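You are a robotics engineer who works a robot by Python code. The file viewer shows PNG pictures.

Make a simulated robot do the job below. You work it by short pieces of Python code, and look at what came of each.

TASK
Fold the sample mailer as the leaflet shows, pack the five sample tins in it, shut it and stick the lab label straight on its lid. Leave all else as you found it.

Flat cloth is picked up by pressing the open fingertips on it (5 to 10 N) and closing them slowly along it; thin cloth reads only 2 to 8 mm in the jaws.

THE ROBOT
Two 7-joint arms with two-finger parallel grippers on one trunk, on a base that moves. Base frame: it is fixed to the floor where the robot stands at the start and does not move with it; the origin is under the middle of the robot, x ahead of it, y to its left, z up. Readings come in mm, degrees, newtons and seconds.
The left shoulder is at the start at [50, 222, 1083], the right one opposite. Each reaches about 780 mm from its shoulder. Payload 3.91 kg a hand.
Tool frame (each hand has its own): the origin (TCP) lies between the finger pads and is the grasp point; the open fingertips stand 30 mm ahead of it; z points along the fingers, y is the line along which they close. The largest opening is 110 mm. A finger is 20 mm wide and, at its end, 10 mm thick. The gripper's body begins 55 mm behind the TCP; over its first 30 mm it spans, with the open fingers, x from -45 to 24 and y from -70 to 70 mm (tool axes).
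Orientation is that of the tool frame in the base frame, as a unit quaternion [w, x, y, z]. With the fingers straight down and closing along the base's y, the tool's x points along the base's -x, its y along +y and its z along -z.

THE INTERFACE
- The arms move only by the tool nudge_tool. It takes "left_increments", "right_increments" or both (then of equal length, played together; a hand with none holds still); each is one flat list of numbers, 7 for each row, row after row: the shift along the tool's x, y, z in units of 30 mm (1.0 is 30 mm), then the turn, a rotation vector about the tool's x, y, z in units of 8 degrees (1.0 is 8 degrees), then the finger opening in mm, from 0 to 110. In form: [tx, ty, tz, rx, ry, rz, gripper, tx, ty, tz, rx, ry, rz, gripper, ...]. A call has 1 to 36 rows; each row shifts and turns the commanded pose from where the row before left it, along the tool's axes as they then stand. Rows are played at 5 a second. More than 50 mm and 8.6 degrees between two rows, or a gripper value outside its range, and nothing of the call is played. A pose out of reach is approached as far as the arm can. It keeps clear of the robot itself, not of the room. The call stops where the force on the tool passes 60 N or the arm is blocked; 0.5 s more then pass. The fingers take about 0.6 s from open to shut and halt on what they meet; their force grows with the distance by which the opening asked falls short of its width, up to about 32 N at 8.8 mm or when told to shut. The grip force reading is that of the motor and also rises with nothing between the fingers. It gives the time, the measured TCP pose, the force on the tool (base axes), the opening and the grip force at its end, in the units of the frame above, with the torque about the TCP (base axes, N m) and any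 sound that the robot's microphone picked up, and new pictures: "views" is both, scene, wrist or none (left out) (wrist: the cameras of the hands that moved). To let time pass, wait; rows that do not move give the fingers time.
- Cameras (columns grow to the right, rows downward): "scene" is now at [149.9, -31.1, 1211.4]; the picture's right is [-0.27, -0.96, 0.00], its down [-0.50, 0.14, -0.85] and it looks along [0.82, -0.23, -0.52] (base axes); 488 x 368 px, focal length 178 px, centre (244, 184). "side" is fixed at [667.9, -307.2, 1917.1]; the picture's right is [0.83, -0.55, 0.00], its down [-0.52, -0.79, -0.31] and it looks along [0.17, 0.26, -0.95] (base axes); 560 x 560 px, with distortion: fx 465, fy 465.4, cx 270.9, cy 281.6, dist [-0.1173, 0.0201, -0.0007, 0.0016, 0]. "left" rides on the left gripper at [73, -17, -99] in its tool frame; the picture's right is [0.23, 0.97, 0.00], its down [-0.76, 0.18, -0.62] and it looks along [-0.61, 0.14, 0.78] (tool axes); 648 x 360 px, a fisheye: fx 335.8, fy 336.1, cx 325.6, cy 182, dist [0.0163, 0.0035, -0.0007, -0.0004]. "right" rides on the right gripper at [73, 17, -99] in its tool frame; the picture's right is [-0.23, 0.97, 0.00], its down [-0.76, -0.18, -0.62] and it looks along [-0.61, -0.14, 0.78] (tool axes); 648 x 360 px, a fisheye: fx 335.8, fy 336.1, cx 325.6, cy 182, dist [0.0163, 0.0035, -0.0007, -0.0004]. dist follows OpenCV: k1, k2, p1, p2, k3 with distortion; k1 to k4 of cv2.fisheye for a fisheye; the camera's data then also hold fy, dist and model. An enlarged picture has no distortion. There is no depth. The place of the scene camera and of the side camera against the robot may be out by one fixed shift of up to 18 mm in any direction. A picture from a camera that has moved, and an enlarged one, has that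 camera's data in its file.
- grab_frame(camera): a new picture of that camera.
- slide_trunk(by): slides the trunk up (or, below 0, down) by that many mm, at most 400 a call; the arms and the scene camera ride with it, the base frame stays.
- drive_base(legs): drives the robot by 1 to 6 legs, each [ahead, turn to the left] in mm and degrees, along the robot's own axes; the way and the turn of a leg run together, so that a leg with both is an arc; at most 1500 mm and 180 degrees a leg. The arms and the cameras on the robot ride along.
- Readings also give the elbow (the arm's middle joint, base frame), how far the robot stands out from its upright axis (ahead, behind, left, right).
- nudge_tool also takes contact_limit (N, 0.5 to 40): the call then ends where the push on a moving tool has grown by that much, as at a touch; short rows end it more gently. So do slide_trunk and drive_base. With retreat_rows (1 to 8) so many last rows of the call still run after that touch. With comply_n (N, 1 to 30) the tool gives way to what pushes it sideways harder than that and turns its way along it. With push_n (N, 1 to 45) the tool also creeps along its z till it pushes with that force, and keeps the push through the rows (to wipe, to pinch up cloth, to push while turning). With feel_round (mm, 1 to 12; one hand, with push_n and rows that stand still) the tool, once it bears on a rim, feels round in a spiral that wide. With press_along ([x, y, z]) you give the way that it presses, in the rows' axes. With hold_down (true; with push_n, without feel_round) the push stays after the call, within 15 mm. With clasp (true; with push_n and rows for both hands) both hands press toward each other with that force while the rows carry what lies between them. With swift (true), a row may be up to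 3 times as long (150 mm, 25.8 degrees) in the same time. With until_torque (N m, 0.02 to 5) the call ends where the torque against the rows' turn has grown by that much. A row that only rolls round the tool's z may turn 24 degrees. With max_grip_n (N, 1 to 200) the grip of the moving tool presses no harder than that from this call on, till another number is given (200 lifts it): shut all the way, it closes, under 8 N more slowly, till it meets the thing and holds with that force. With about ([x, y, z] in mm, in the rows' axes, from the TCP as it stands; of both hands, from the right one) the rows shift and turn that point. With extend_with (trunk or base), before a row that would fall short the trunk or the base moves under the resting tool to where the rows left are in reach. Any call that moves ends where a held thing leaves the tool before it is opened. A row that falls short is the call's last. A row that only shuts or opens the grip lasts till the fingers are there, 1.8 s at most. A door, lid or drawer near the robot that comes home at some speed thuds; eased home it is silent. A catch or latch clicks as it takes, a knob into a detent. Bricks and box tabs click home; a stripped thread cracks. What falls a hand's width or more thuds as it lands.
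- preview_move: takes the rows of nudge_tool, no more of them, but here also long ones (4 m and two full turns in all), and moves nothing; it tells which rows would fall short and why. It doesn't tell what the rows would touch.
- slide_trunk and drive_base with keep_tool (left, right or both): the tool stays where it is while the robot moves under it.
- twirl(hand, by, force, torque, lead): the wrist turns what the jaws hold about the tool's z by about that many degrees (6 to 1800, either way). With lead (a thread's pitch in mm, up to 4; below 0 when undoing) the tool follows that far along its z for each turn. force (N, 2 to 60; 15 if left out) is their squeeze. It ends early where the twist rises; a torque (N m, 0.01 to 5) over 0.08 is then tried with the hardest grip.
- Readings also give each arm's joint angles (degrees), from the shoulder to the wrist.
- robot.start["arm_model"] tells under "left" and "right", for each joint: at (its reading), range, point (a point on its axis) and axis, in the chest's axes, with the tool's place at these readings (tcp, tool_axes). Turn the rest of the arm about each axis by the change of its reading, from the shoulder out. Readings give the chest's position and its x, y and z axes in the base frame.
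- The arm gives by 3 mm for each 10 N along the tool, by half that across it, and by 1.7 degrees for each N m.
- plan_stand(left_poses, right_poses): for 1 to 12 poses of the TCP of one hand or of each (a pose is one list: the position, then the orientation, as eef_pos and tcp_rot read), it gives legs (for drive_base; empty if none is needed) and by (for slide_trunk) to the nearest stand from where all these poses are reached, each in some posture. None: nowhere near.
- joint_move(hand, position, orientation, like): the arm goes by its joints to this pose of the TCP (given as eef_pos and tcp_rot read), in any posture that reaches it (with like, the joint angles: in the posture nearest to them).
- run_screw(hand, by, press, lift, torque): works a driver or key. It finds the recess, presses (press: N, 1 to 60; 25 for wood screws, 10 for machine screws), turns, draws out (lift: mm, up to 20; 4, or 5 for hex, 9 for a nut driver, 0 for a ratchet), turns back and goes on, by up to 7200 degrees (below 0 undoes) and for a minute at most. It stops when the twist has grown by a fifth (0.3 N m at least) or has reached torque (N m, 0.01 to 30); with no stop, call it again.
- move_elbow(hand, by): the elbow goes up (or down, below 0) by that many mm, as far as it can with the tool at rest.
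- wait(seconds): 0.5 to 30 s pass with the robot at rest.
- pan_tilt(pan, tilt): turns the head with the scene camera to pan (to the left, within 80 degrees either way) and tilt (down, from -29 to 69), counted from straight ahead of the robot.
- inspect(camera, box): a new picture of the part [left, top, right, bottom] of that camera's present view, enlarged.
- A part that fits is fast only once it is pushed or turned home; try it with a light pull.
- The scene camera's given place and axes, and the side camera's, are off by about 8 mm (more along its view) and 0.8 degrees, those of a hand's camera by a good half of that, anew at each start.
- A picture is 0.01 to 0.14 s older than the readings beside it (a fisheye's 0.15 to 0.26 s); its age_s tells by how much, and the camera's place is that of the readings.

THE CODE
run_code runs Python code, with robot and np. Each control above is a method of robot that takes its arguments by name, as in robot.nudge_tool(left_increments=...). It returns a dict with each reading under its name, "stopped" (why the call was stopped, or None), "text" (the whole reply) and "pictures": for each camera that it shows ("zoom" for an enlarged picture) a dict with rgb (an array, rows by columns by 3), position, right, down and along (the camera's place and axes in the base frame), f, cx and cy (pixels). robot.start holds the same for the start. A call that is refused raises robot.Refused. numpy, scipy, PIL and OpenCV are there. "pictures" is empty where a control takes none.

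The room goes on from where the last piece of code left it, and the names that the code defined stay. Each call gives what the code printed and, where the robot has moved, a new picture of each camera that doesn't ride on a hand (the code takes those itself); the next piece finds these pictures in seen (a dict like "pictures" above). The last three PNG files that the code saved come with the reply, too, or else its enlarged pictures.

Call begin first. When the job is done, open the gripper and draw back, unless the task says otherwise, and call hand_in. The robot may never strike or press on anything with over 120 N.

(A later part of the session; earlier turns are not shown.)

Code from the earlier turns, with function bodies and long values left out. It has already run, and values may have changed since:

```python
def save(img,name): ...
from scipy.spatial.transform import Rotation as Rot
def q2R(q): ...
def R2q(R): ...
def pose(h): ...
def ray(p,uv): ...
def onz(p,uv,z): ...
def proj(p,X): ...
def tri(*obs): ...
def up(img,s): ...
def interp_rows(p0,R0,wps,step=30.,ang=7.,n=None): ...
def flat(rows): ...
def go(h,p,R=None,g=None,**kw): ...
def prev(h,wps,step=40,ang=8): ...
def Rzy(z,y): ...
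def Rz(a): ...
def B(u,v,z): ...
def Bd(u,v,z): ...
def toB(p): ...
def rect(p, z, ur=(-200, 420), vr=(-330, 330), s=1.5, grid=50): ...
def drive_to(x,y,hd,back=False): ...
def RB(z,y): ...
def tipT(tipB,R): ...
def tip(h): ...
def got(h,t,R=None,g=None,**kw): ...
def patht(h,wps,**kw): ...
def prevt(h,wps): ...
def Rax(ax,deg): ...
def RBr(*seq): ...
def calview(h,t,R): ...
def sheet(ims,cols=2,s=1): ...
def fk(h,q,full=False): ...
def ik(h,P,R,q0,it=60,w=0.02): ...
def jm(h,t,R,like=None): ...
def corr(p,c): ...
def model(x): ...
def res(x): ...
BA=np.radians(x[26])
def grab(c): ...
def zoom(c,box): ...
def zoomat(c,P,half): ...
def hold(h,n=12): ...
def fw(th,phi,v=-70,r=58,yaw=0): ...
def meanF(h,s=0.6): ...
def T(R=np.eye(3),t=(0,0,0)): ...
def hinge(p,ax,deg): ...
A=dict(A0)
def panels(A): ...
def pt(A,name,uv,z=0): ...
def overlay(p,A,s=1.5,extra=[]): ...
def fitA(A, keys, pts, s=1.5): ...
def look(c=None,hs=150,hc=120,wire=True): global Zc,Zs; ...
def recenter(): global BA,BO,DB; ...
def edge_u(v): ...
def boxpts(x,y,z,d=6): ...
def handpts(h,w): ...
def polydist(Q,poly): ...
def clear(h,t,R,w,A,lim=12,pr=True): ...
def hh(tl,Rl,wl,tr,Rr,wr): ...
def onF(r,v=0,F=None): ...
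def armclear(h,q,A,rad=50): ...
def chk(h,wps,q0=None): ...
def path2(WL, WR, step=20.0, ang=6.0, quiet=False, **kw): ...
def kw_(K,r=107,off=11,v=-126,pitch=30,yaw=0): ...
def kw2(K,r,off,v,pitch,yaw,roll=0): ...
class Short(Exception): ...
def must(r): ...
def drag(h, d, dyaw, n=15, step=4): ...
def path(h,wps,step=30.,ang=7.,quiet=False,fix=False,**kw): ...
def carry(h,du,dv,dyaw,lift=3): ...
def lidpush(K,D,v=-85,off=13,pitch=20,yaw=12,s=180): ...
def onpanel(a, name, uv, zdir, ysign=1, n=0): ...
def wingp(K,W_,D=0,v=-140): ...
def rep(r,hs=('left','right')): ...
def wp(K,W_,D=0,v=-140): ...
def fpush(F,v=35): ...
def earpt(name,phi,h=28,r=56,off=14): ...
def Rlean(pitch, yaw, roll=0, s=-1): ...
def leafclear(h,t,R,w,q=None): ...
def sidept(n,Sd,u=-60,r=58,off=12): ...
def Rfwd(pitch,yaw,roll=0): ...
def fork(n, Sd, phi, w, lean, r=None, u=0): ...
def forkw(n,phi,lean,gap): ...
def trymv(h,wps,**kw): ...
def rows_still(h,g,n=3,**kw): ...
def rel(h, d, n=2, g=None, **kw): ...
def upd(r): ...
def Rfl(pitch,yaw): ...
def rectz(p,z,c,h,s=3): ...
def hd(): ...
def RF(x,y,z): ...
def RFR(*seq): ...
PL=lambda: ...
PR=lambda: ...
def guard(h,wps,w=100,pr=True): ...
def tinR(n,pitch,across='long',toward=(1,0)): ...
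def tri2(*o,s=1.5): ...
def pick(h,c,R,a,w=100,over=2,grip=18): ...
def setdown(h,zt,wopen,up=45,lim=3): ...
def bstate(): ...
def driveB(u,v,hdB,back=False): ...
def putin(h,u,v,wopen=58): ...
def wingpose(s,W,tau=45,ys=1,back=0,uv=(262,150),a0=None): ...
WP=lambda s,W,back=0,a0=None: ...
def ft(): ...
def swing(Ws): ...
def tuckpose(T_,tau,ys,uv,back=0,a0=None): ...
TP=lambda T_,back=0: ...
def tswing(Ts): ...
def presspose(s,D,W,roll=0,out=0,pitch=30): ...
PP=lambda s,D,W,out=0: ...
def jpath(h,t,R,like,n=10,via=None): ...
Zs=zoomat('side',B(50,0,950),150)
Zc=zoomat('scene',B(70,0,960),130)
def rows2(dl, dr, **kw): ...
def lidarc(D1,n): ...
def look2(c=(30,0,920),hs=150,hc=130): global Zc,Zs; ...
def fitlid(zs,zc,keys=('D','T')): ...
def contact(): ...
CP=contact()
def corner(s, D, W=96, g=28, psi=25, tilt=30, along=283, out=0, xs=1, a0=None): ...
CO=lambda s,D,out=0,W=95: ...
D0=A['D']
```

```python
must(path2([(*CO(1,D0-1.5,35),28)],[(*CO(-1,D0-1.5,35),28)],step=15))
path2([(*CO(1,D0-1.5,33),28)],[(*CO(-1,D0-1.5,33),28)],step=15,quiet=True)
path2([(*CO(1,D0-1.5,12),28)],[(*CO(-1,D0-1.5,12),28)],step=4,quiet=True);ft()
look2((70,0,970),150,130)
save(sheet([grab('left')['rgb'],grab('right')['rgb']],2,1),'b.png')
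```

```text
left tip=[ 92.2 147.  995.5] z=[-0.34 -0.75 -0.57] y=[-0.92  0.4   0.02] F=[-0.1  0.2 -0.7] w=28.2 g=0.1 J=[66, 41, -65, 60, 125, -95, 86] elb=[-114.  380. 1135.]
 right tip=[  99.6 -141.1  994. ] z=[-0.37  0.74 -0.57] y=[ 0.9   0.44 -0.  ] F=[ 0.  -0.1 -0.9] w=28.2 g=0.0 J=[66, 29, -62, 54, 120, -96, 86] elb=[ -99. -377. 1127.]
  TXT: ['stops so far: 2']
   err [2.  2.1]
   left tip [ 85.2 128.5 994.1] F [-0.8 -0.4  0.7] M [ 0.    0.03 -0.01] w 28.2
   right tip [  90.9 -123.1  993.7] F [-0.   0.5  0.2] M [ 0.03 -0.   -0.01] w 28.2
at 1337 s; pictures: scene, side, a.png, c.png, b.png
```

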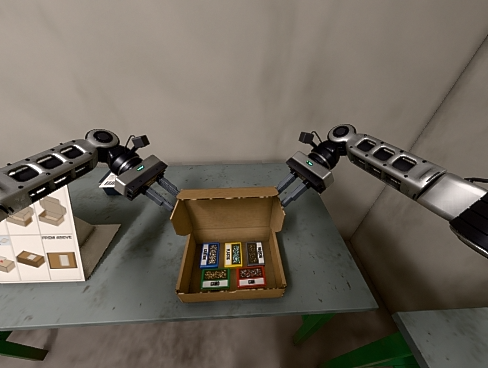

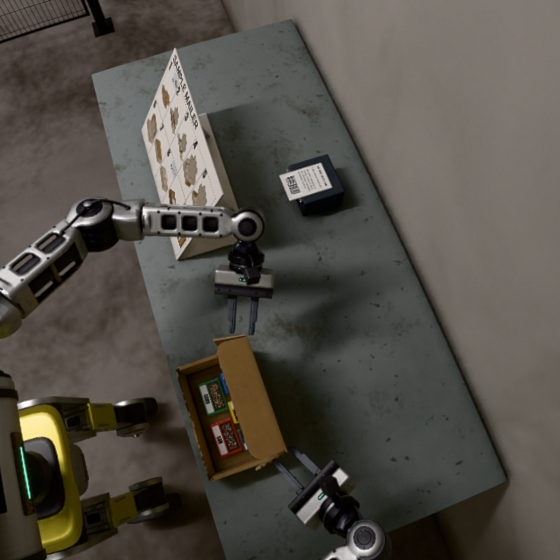

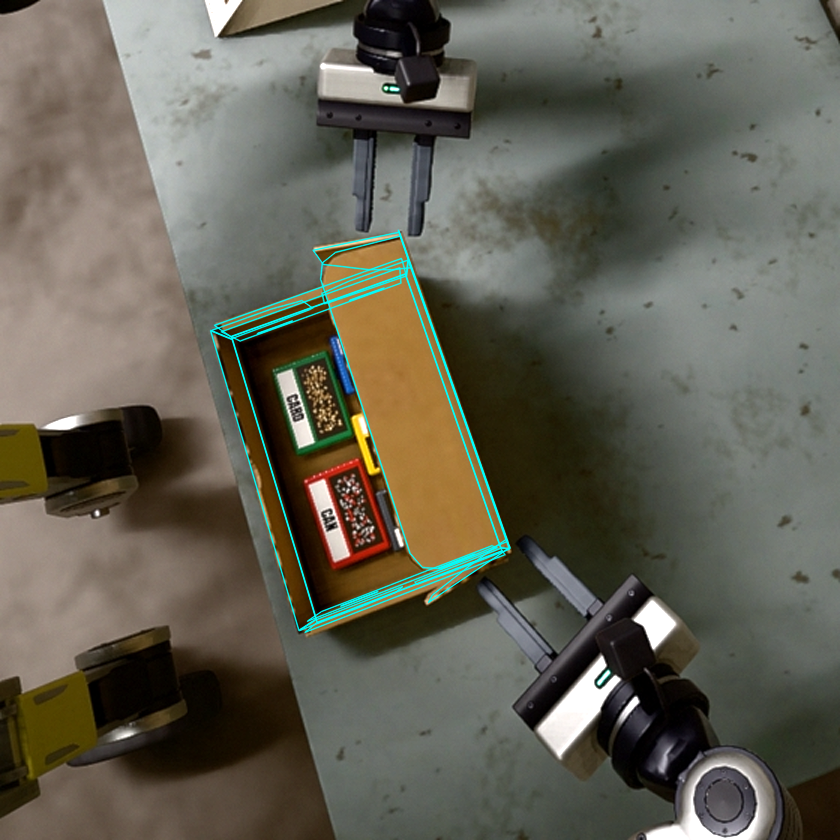

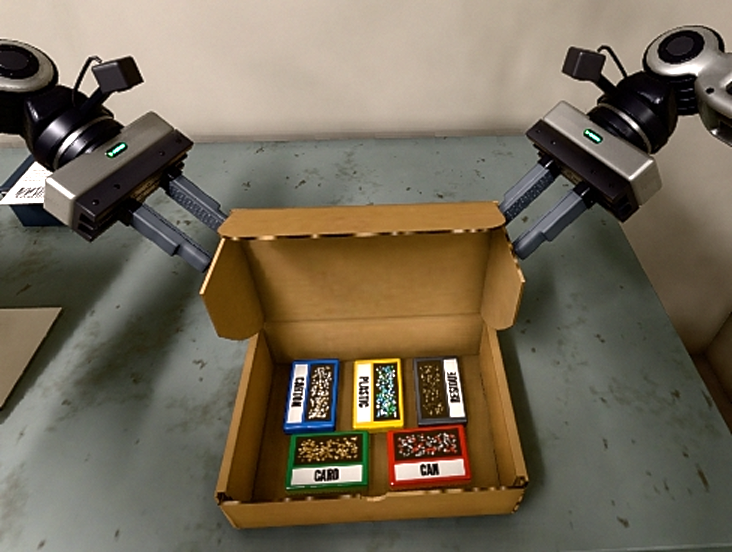

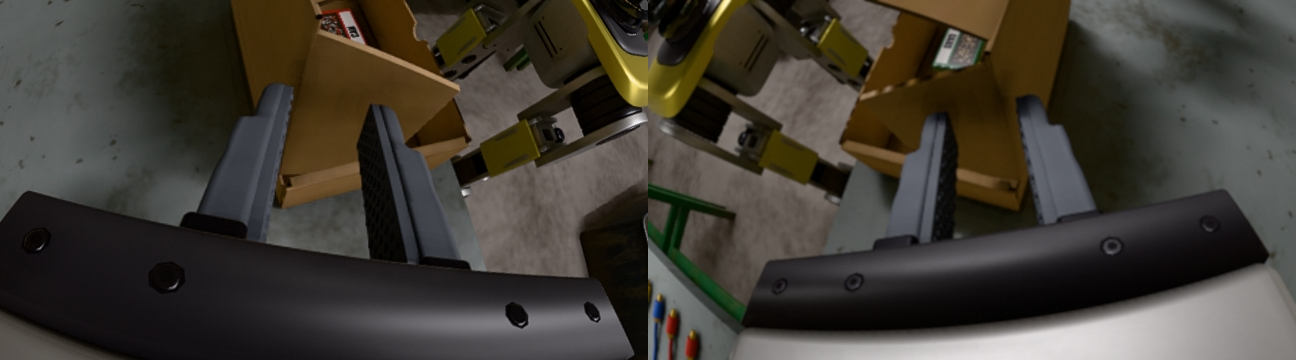

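```python
def comove(seq,step=5,ang=2.):
    r=path2([(*CO(1,D,o),28) for D,o in seq],[(*CO(-1,D,o),28) for D,o in seq],step=step,ang=ang,quiet=True);ft()
    print('    want',np.round(CO(1,*seq[-1])[0],1),np.round(CO(-1,*seq[-1])[0],1));A['D']=float(seq[-1][0]);return r
comove([(D0-0.5,0)],step=3)
comove([(9,0),(13,0)])
A.update(WL=95,WR=95)
look2((50,0,950),150,130)
```

```text
left tip [ 75.5 113.4 993.1] F [-0.3  1.7 -1.7] M [ 0.09 -0.03 -0.04] w 27.9
   right tip [  83.9 -112.1  993.9] F [ 1.  -2.5  0.1] M [-0.02  0.01  0.06] w 28.0
    want [ 77.1 115.6 993.7] [  82.7 -111.8  993.7]
   left tip [ 60.8 115.4 991.4] F [1.  1.8 0.2] M [ 0.01  0.   -0.04] w 28.2
   right tip [  64.3 -112.8  988.6] F [ 0.2 -1.8  0.4] M [-0.01  0.02  0.07] w 27.9
    want [ 60.1 115.1 990.2] [  65.6 -112.2  990.2]
at 1341 s; pictures: scene, side, a.png, b.png, c.png
```

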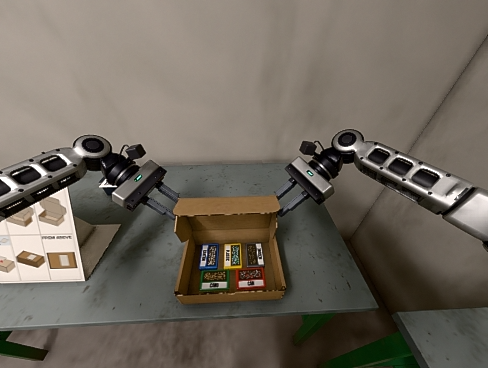

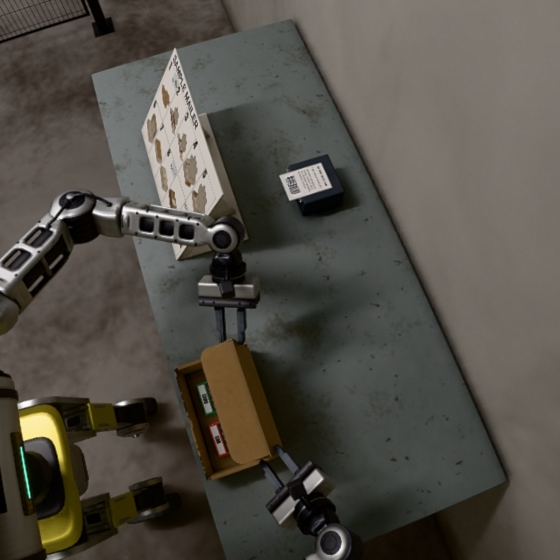

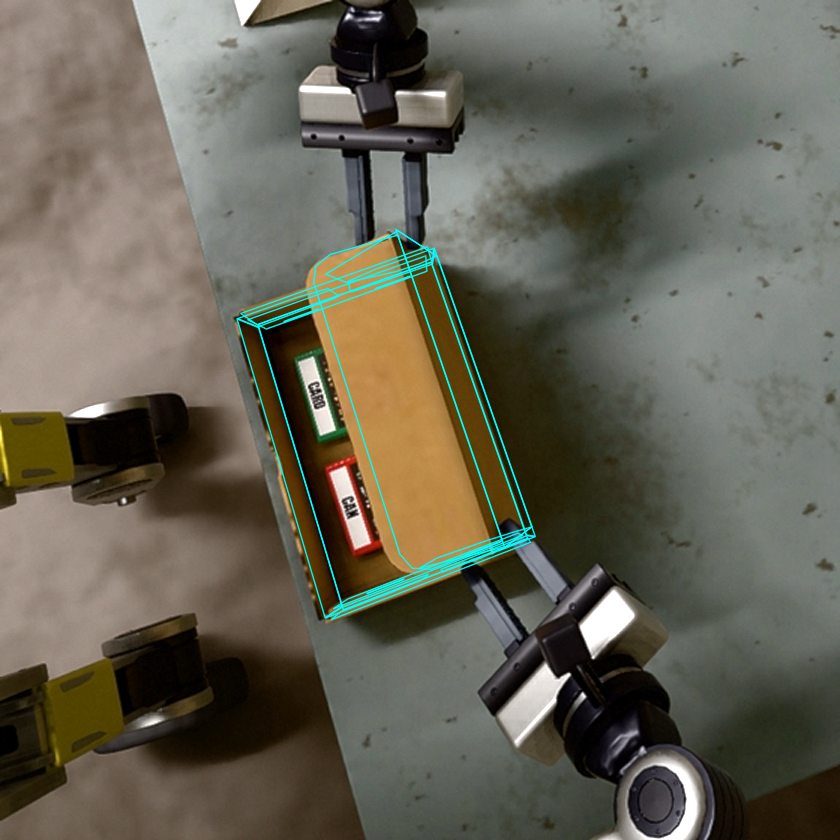

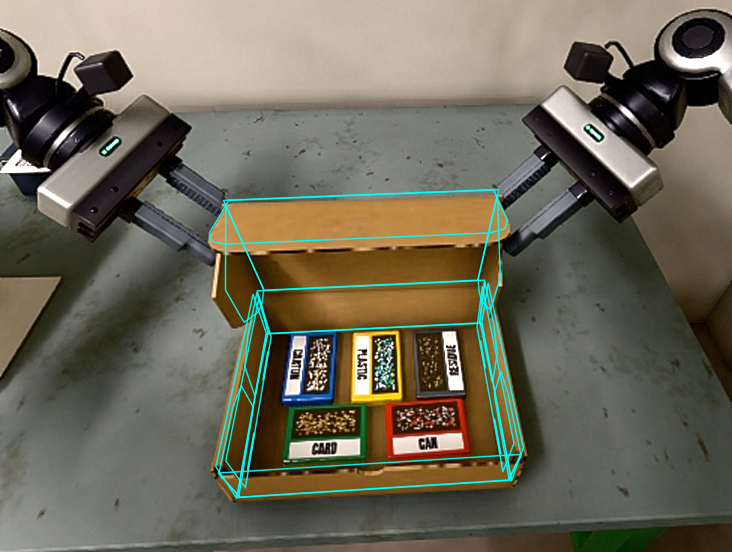

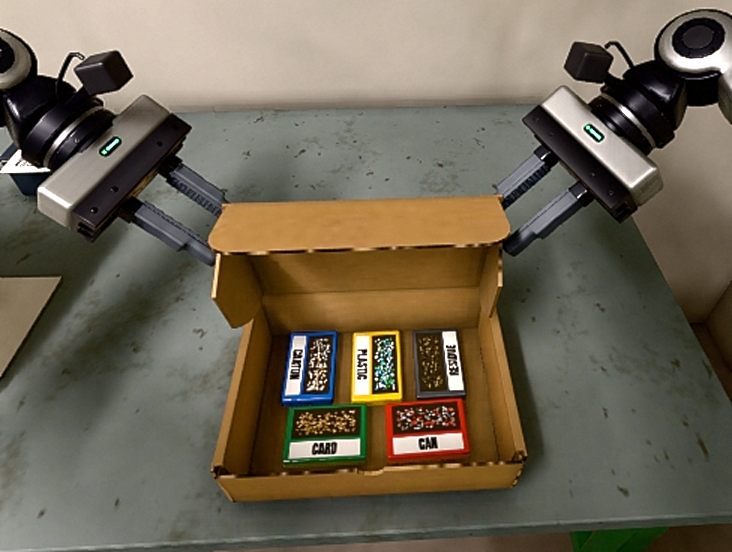

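```python
fitlid([('F',(-157.5,123),(236,318)),('F',(-157.5,-123),(321,618)),('D',(318,115.5),(391,233))],[('F',(-157.5,123),(214,472)),('F',(-157.5,-123),(524,453)),('D',(318,115.5),(222,205)),('D',(318,-115.5),(500,196)),('T',(387,0),(360,247)),('WL',(288,182),(213,296)),('WR',(288,-182),(500,286))],('du','dv','yaw','D','T','WL','WR'))
for h,s in(('left',1),('right',-1)): print(tip(h),CO(s,A['D'])[0])
rows2([(0,-1.3,0)]*3,[(0,0,0)]*3);ft()
look2((50,0,950),150,130)
```

```text
{'du': 5.8, 'dv': -0.3, 'yaw': 0.8, 'D': 14.8, 'T': 63.7, 'WL': 86.8, 'WR': 95.9} res [ 0.4 -0.1  0.5 -0.3 -1.1 -0.2  2.5  0.2 -2.4  2.6  0.7 -0.1  0.5 -0.2 -0.4  0.  -0.   0.2  0.  -0.8]
[ 60.83 115.37 991.39] [ 56.71 114.13 989.19]
[  64.32 -112.78  988.56] [  59.89 -113.27  989.19]
   left tip [ 60.7 111.1 991.3] F [0.2 2.6 0.1] M [ 0.04 -0.01 -0.07] w 28.4
   right tip [  65.3 -111.9  988.1] F [ 0.  -3.5  0.9] M [0.01 0.01 0.05] w 28.6
at 1342 s; pictures: scene, side, a.png, b.png, c.png
```

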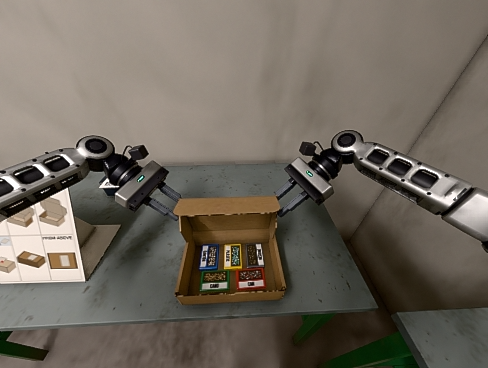

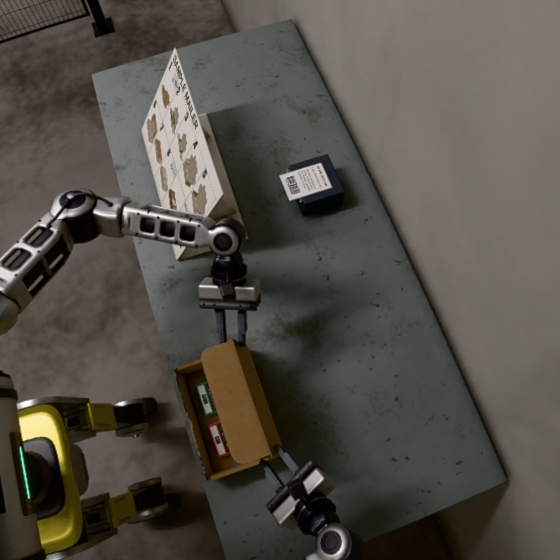

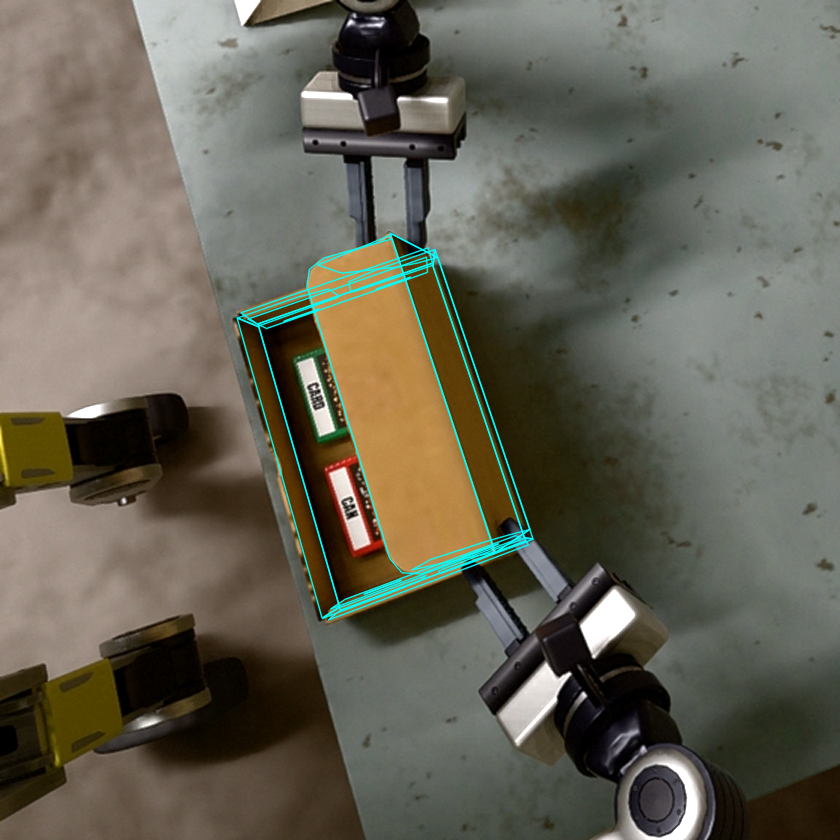

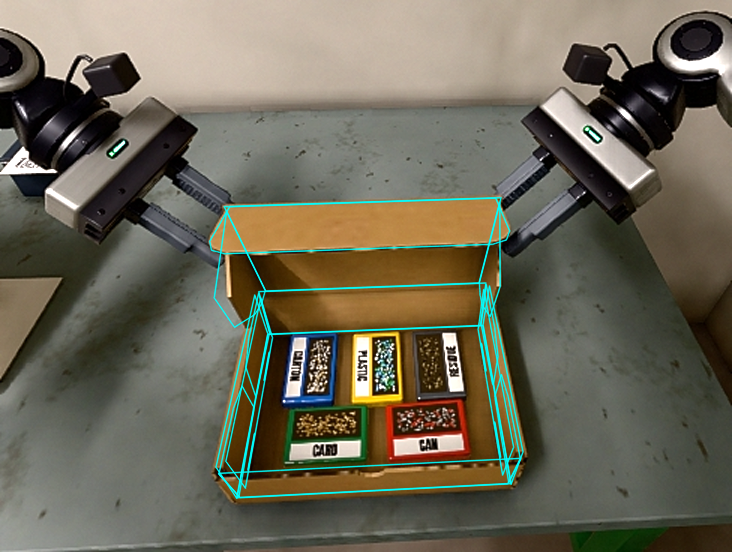

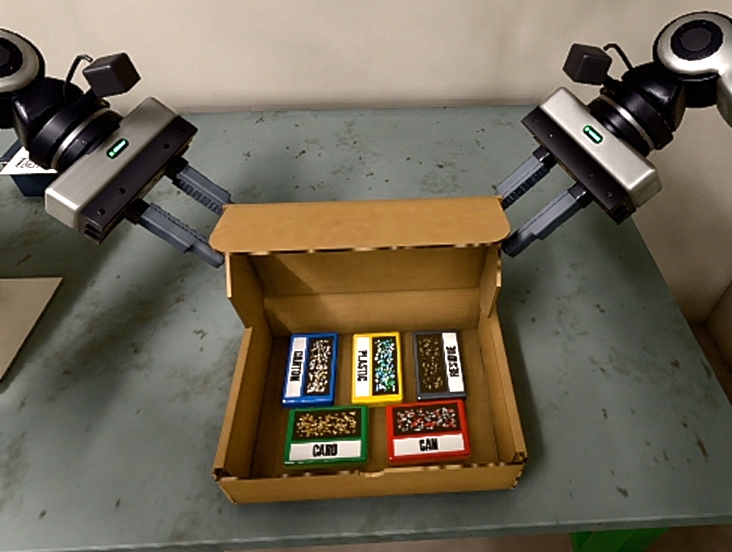

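```python
A.update(WL=97,WR=96)
M_=panels(A)['D'][0]
GR={h:(np.linalg.inv(M_)@np.r_[tip(h),1],M_[:3,:3].T@Rz(BA).T@pose(h)[1]) for h in('left','right')}
def onlid(h,D,off=(0,0,0)):
    M=panels(dict(A,D=D))['D'][0];return (M@(GR[h][0]+np.r_[off,0]))[:3],Rz(BA)@M[:3,:3]@GR[h][1]
def lid2(D1,n=3):
    Ds=np.linspace(A['D'],D1,n+1)[1:]
    r=path2([(*onlid('left',D),28) for D in Ds],[(*onlid('right',D),28) for D in Ds],step=7,ang=2.4,quiet=True);A['D']=float(D1);ft();return r
lid2(28);lid2(42)
look2((30,0,920),150,130)
```

```text
left tip [ 36.9 111.7 982.7] F [0.  2.6 0.2] M [ 0.01 -0.01 -0.04] w 28.3
   right tip [  39.9 -112.9  979.8] F [ 0.8 -1.9  1.3] M [-0.02 -0.04  0.01] w 28.6
   left tip [ 11.8 110.  963.3] F [ 0.5 -0.1  1.4] M [-0.03  0.01 -0.01] w 28.6
   right tip [  18.7 -112.1  961.9] F [ 0.  -1.2 -1. ] M [-0.03  0.03  0.06] w 28.0
at 1347 s; pictures: scene, side, a.png, b.png, c.png
```

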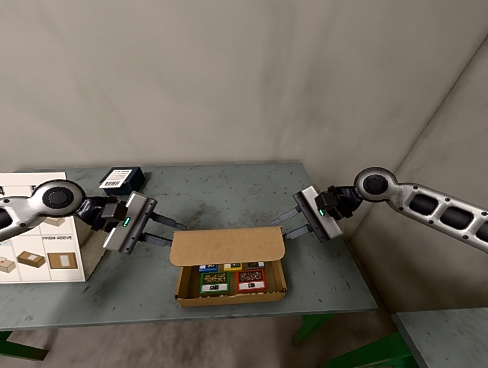

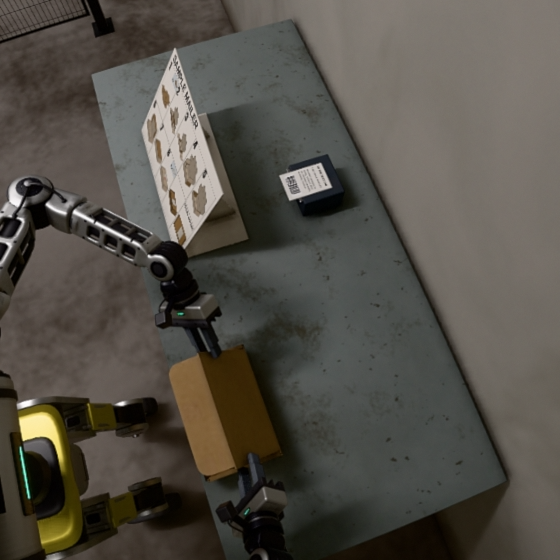

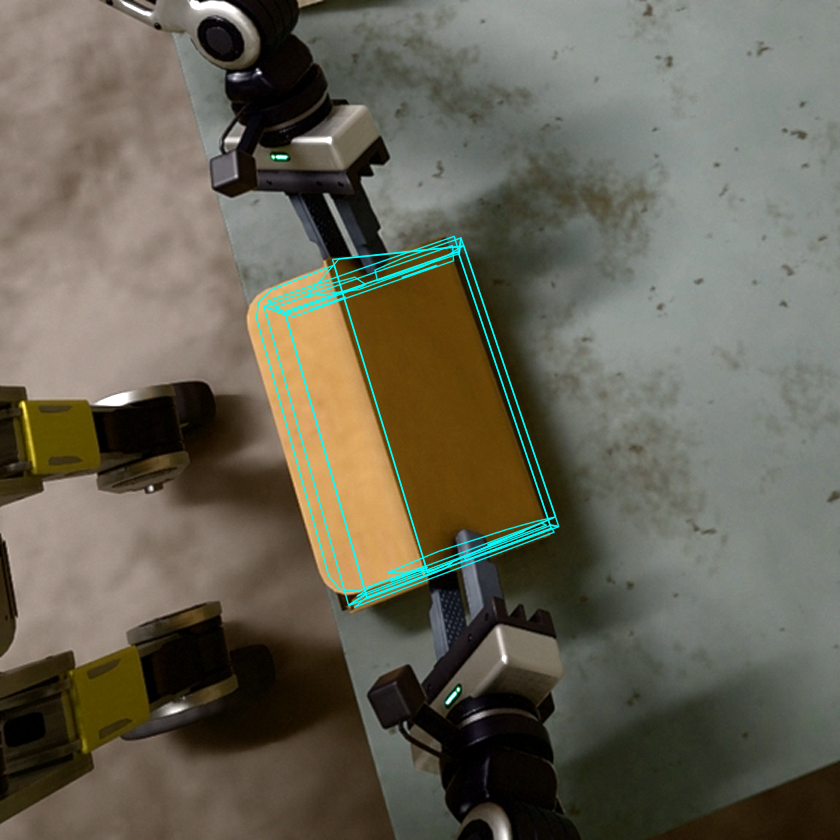

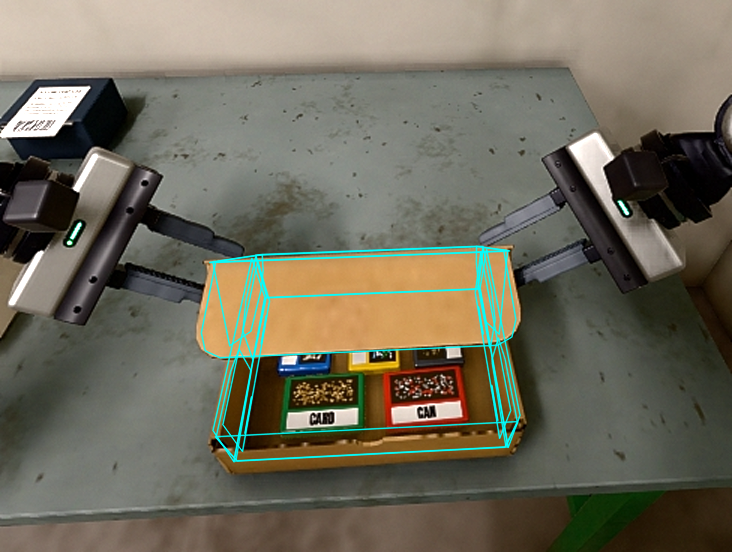

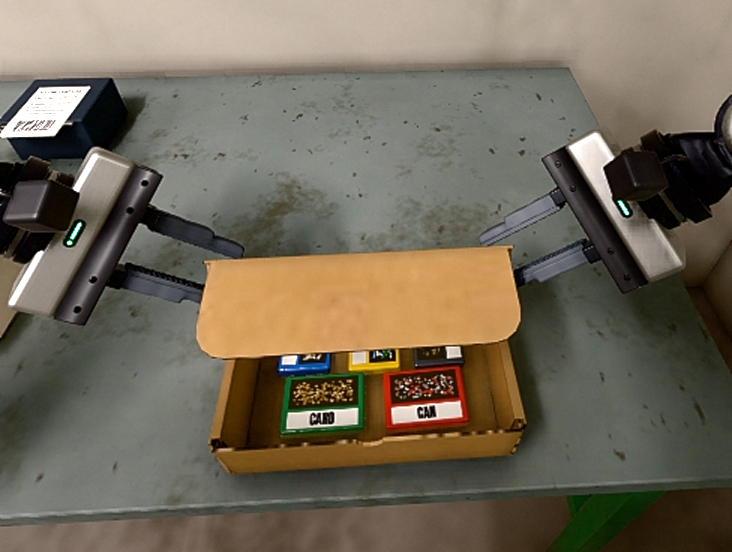

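```python
fitlid([('F',(-157.5,-123),(343,609)),('D',(318,115.5),(326,261)),('D',(318,-115.5),(426,577))],[('F',(-157.5,123),(211,446)),('F',(-157.5,-123),(524,426)),('F',(-82.5,123),(231,472)),('F',(-82.5,-123),(513,454)),('D',(318,115.5),(206,262)),('D',(318,-115.5),(512,248)),('T',(387,0),(360,350))],('du','dv','yaw','D','T'))
M_=panels(A)['D'][0]
print(GR['left'][0],GR['right'][0])
GR={h:(np.linalg.inv(M_)@np.r_[tip(h),1],M_[:3,:3].T@Rz(BA).T@pose(h)[1]) for h in('left','right')}
print(GR['left'][0],GR['right'][0])
for h in GR: clear(h,*onlid(h,64),28,dict(A,D=64),lim=20)
A['du']+=2
lid2(52);lid2(62)
look2((30,0,900),150,130)
```

```text
{'du': -1.2, 'dv': -1.1, 'yaw': 1.5, 'D': 39.9, 'T': 62.7} res [-0.6  0.2  0.6 -0.1  0.1 -1.9  2.6  1.4 -2.3  1.6  3.8 -0.5 -3.8 -0.5  1.2  0.8 -0.7  0.3  0.7 -0.1]
[276.19 110.66  10.02   1.  ] [ 272.77 -112.46    9.13    1.  ]
[270.17 110.7    8.27   1.  ] [ 268.37 -111.46    8.18    1.  ]
   clear left [-17. 109. 926.] [('fing', 'D', 0), ('fing', 'WL', -1)]
   clear right [ -10. -113.  925.] [('fing', 'D', 1), ('fing', 'WR', -1)]
   left tip [ -4.5 110.4 944.9] F [0.7 1.2 2.3] M [ 0.   -0.09  0.03] w 28.5
   right tip [   1.6 -112.2  945.2] F [ 0.4 -2.1 -0.5] M [-0.07  0.03  0.01] w 28.0
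   left tip [-13.5 107.3 930. ] F [0.4 2.6 0.9] M [ 0.01 -0.07  0.01] w 28.5
   right tip [  -4.8 -113.5  930. ] F [ 0.9 -3.2  0.2] M [-0.02 -0.03 -0.02] w 28.2
at 1351 s; pictures: scene, side, a.png, b.png, c.png
```

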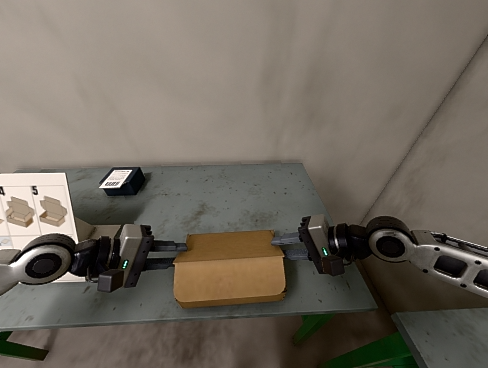

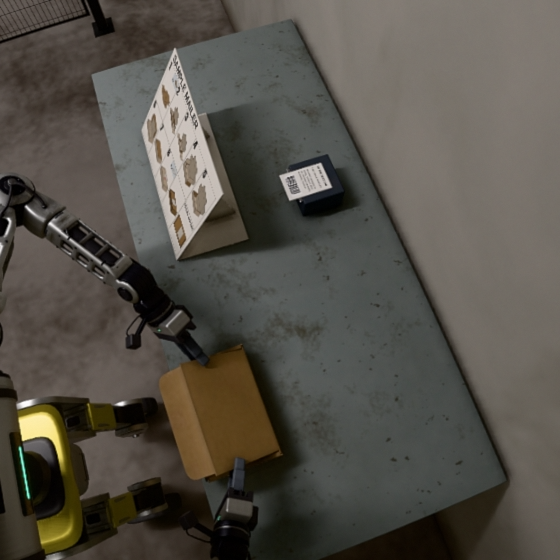

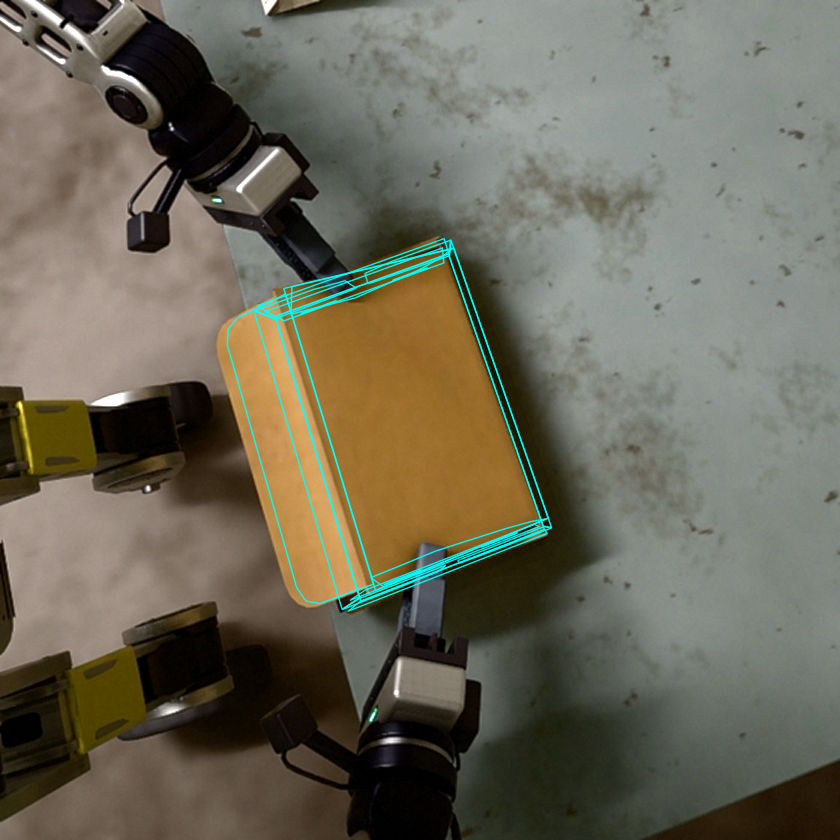

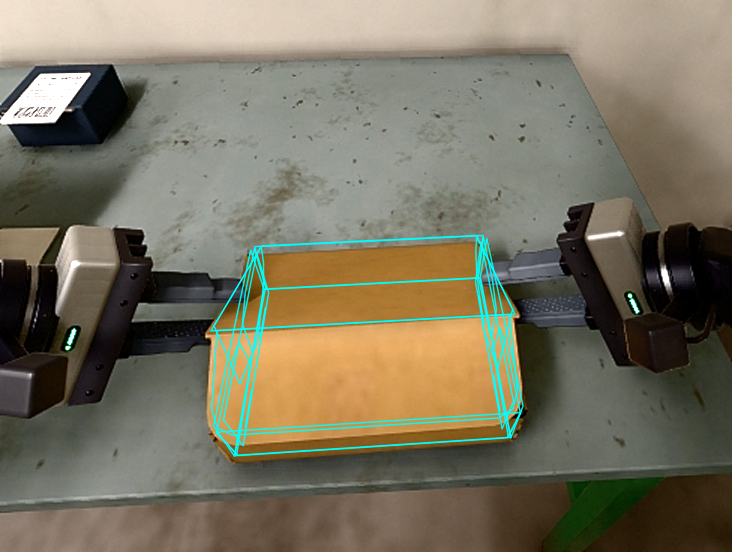

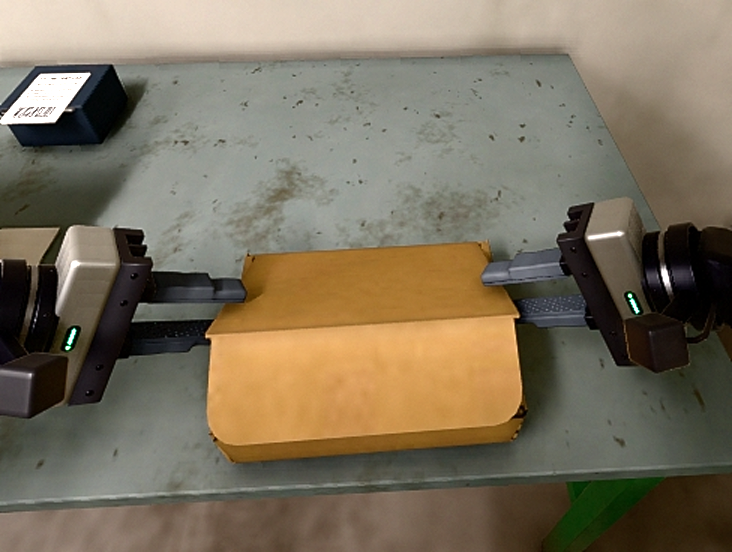

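```python
fitlid([('D',(318,115.5),(276,291)),('D',(318,-115.5),(361,600)),('D',(158,115.5),(443,247))],[('D',(158,115.5),(254,256)),('D',(158,-115.5),(480,242)),('D',(318,115.5),(207,336)),('D',(318,-115.5),(518,315)),('T',(387,0),(366,434)),('F',(-82.5,123),(233,462)),('F',(-82.5,-123),(513,441))],('du','dv','yaw','K','D','T'))
M_=panels(A)['D'][0]
GR={h:(np.linalg.inv(M_)@np.r_[tip(h),1],M_[:3,:3].T@Rz(BA).T@pose(h)[1]) for h in('left','right')}
print(GR['left'][0],GR['right'][0])
D1=A['D']
seq=[(D1,6),(D1-6,7),(D1-12,8),(D1-18,9)]
path2([(*onlid('left',D,(0,o,0)),28) for D,o in seq],[(*onlid('right',D,(0,-o,0)),28) for D,o in seq],step=4,ang=2,quiet=True);ft()
look2((30,0,900),150,130)
```

```text
{'du': -3.8, 'dv': -1.5, 'yaw': 1.8, 'K': 89.9, 'D': 55.3, 'T': 61.2} res [-1.5 -0.3  4.  -3.7 -1.   3.2  3.6 -1.4 -1.8  0.2 -0.1 -0.5 -0.   0.9  0.7  0.1  2.8 -0.2 -2.9  0.7]
[261.09 109.06   7.39   1.  ] [ 259.69 -111.94    6.4     1.  ]
   left tip [  5.8 117.3 953.6] F [ 0.2 -0.7 -0.5] M [-0.01  0.04  0.  ] w 28.1
   right tip [  16.6 -121.2  952.3] F [-0.8 -0.1 -0.5] M [0.01 0.   0.  ] w 27.9
at 1355 s; pictures: scene, side, a.png, b.png, c.png
```

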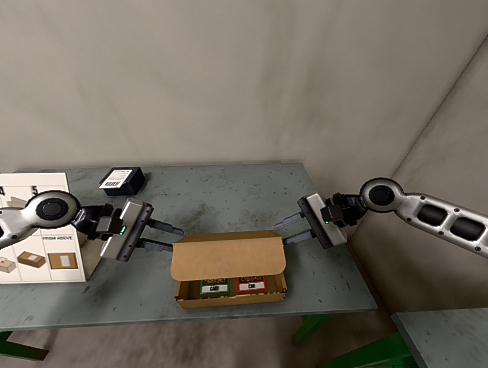

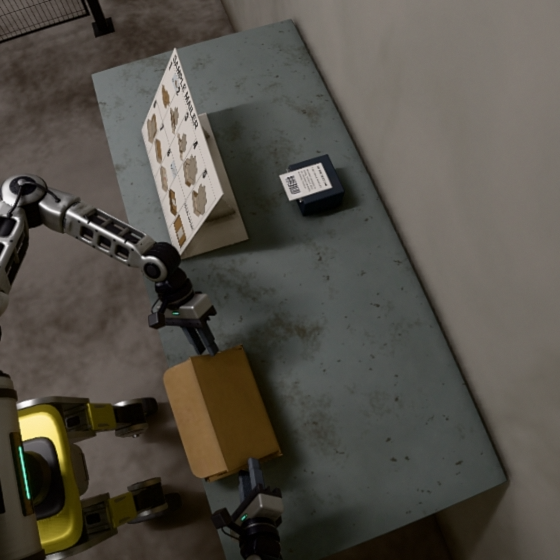

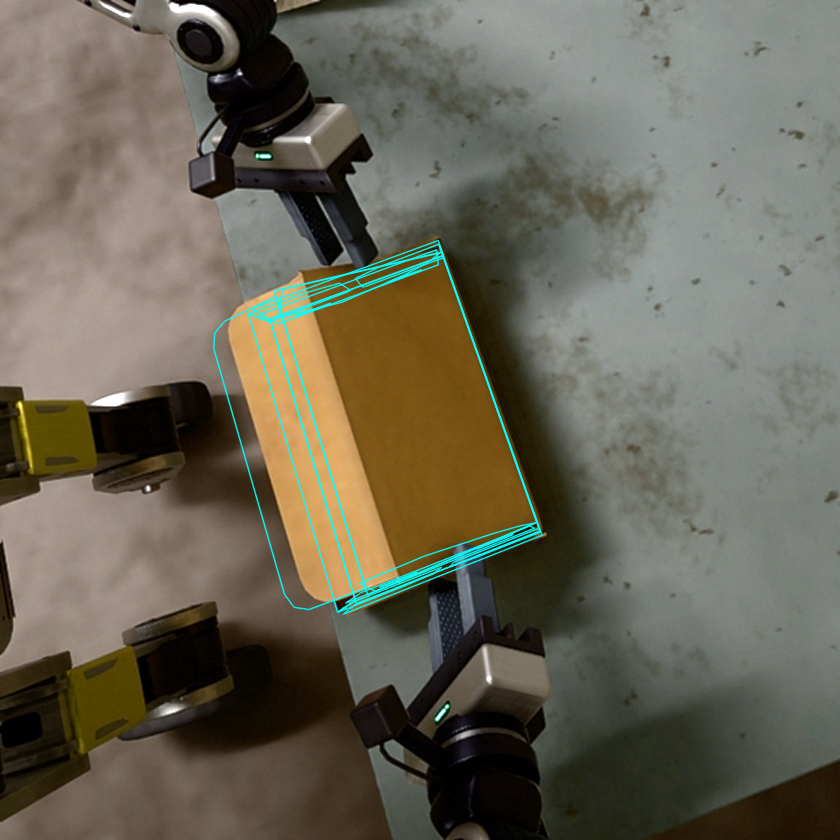

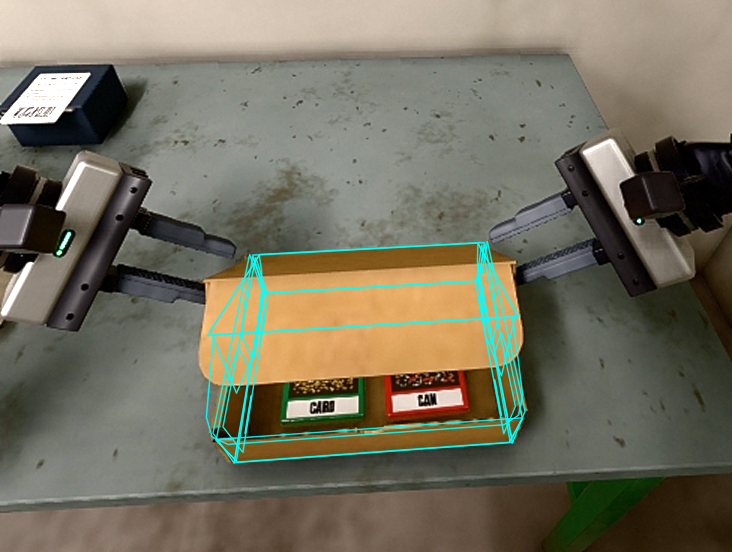

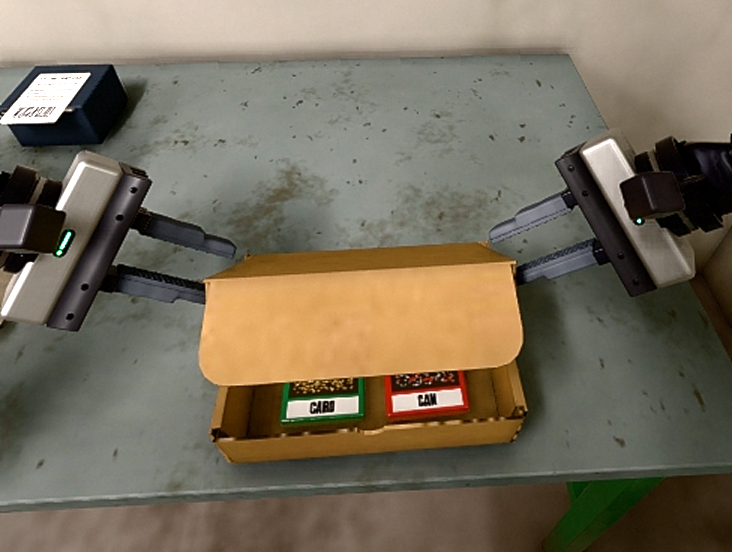

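```python
tl,tr=tip('left'),tip('right')
path2([(tl+[0,45,15],None,28)],[(tr+[0,-45,15],None,28)],step=12,quiet=True)
fitlid([('D',(318,115.5),(302,271)),('D',(318,-115.5),(398,583)),('D',(158,115.5),(441,245))],[('D',(158,115.5),(252,256)),('D',(158,-115.5),(482,242)),('D',(318,115.5),(205,281)),('D',(318,-115.5),(515,262)),('T',(387,0),(362,377)),('F',(-82.5,123),(233,462)),('F',(-82.5,-123),(513,441)),('F',(-157.5,123),(212,438)),('F',(-157.5,-123),(526,417))],('du','dv','yaw','K','F','D','T'))
A.update(WL=88,WR=88)
pl,pr=grab('left'),grab('right')
save(sheet([overlay(pl,None),overlay(pr,None)],1,1),'c.png');save(sheet([overlay(pl,A),overlay(pr,A)],1,1),'b.png')
```

```text
{'du': -3.8, 'dv': -0.6, 'yaw': 1.8, 'K': 90.0, 'F': 86.5, 'D': 40.9, 'T': 69.1} res [-1.5  0.3  0.1 -0.3 -0.1  3.8  4.2 -1.2 -3.8  0.2 -0.7 -0.3 -0.6  0.7  0.6 -0.8  2.1 -0.1 -3.6  0.6  1.6  0.5 -3.5 -0.1]
at 1356 s; pictures: scene, side, c.png, b.png
```

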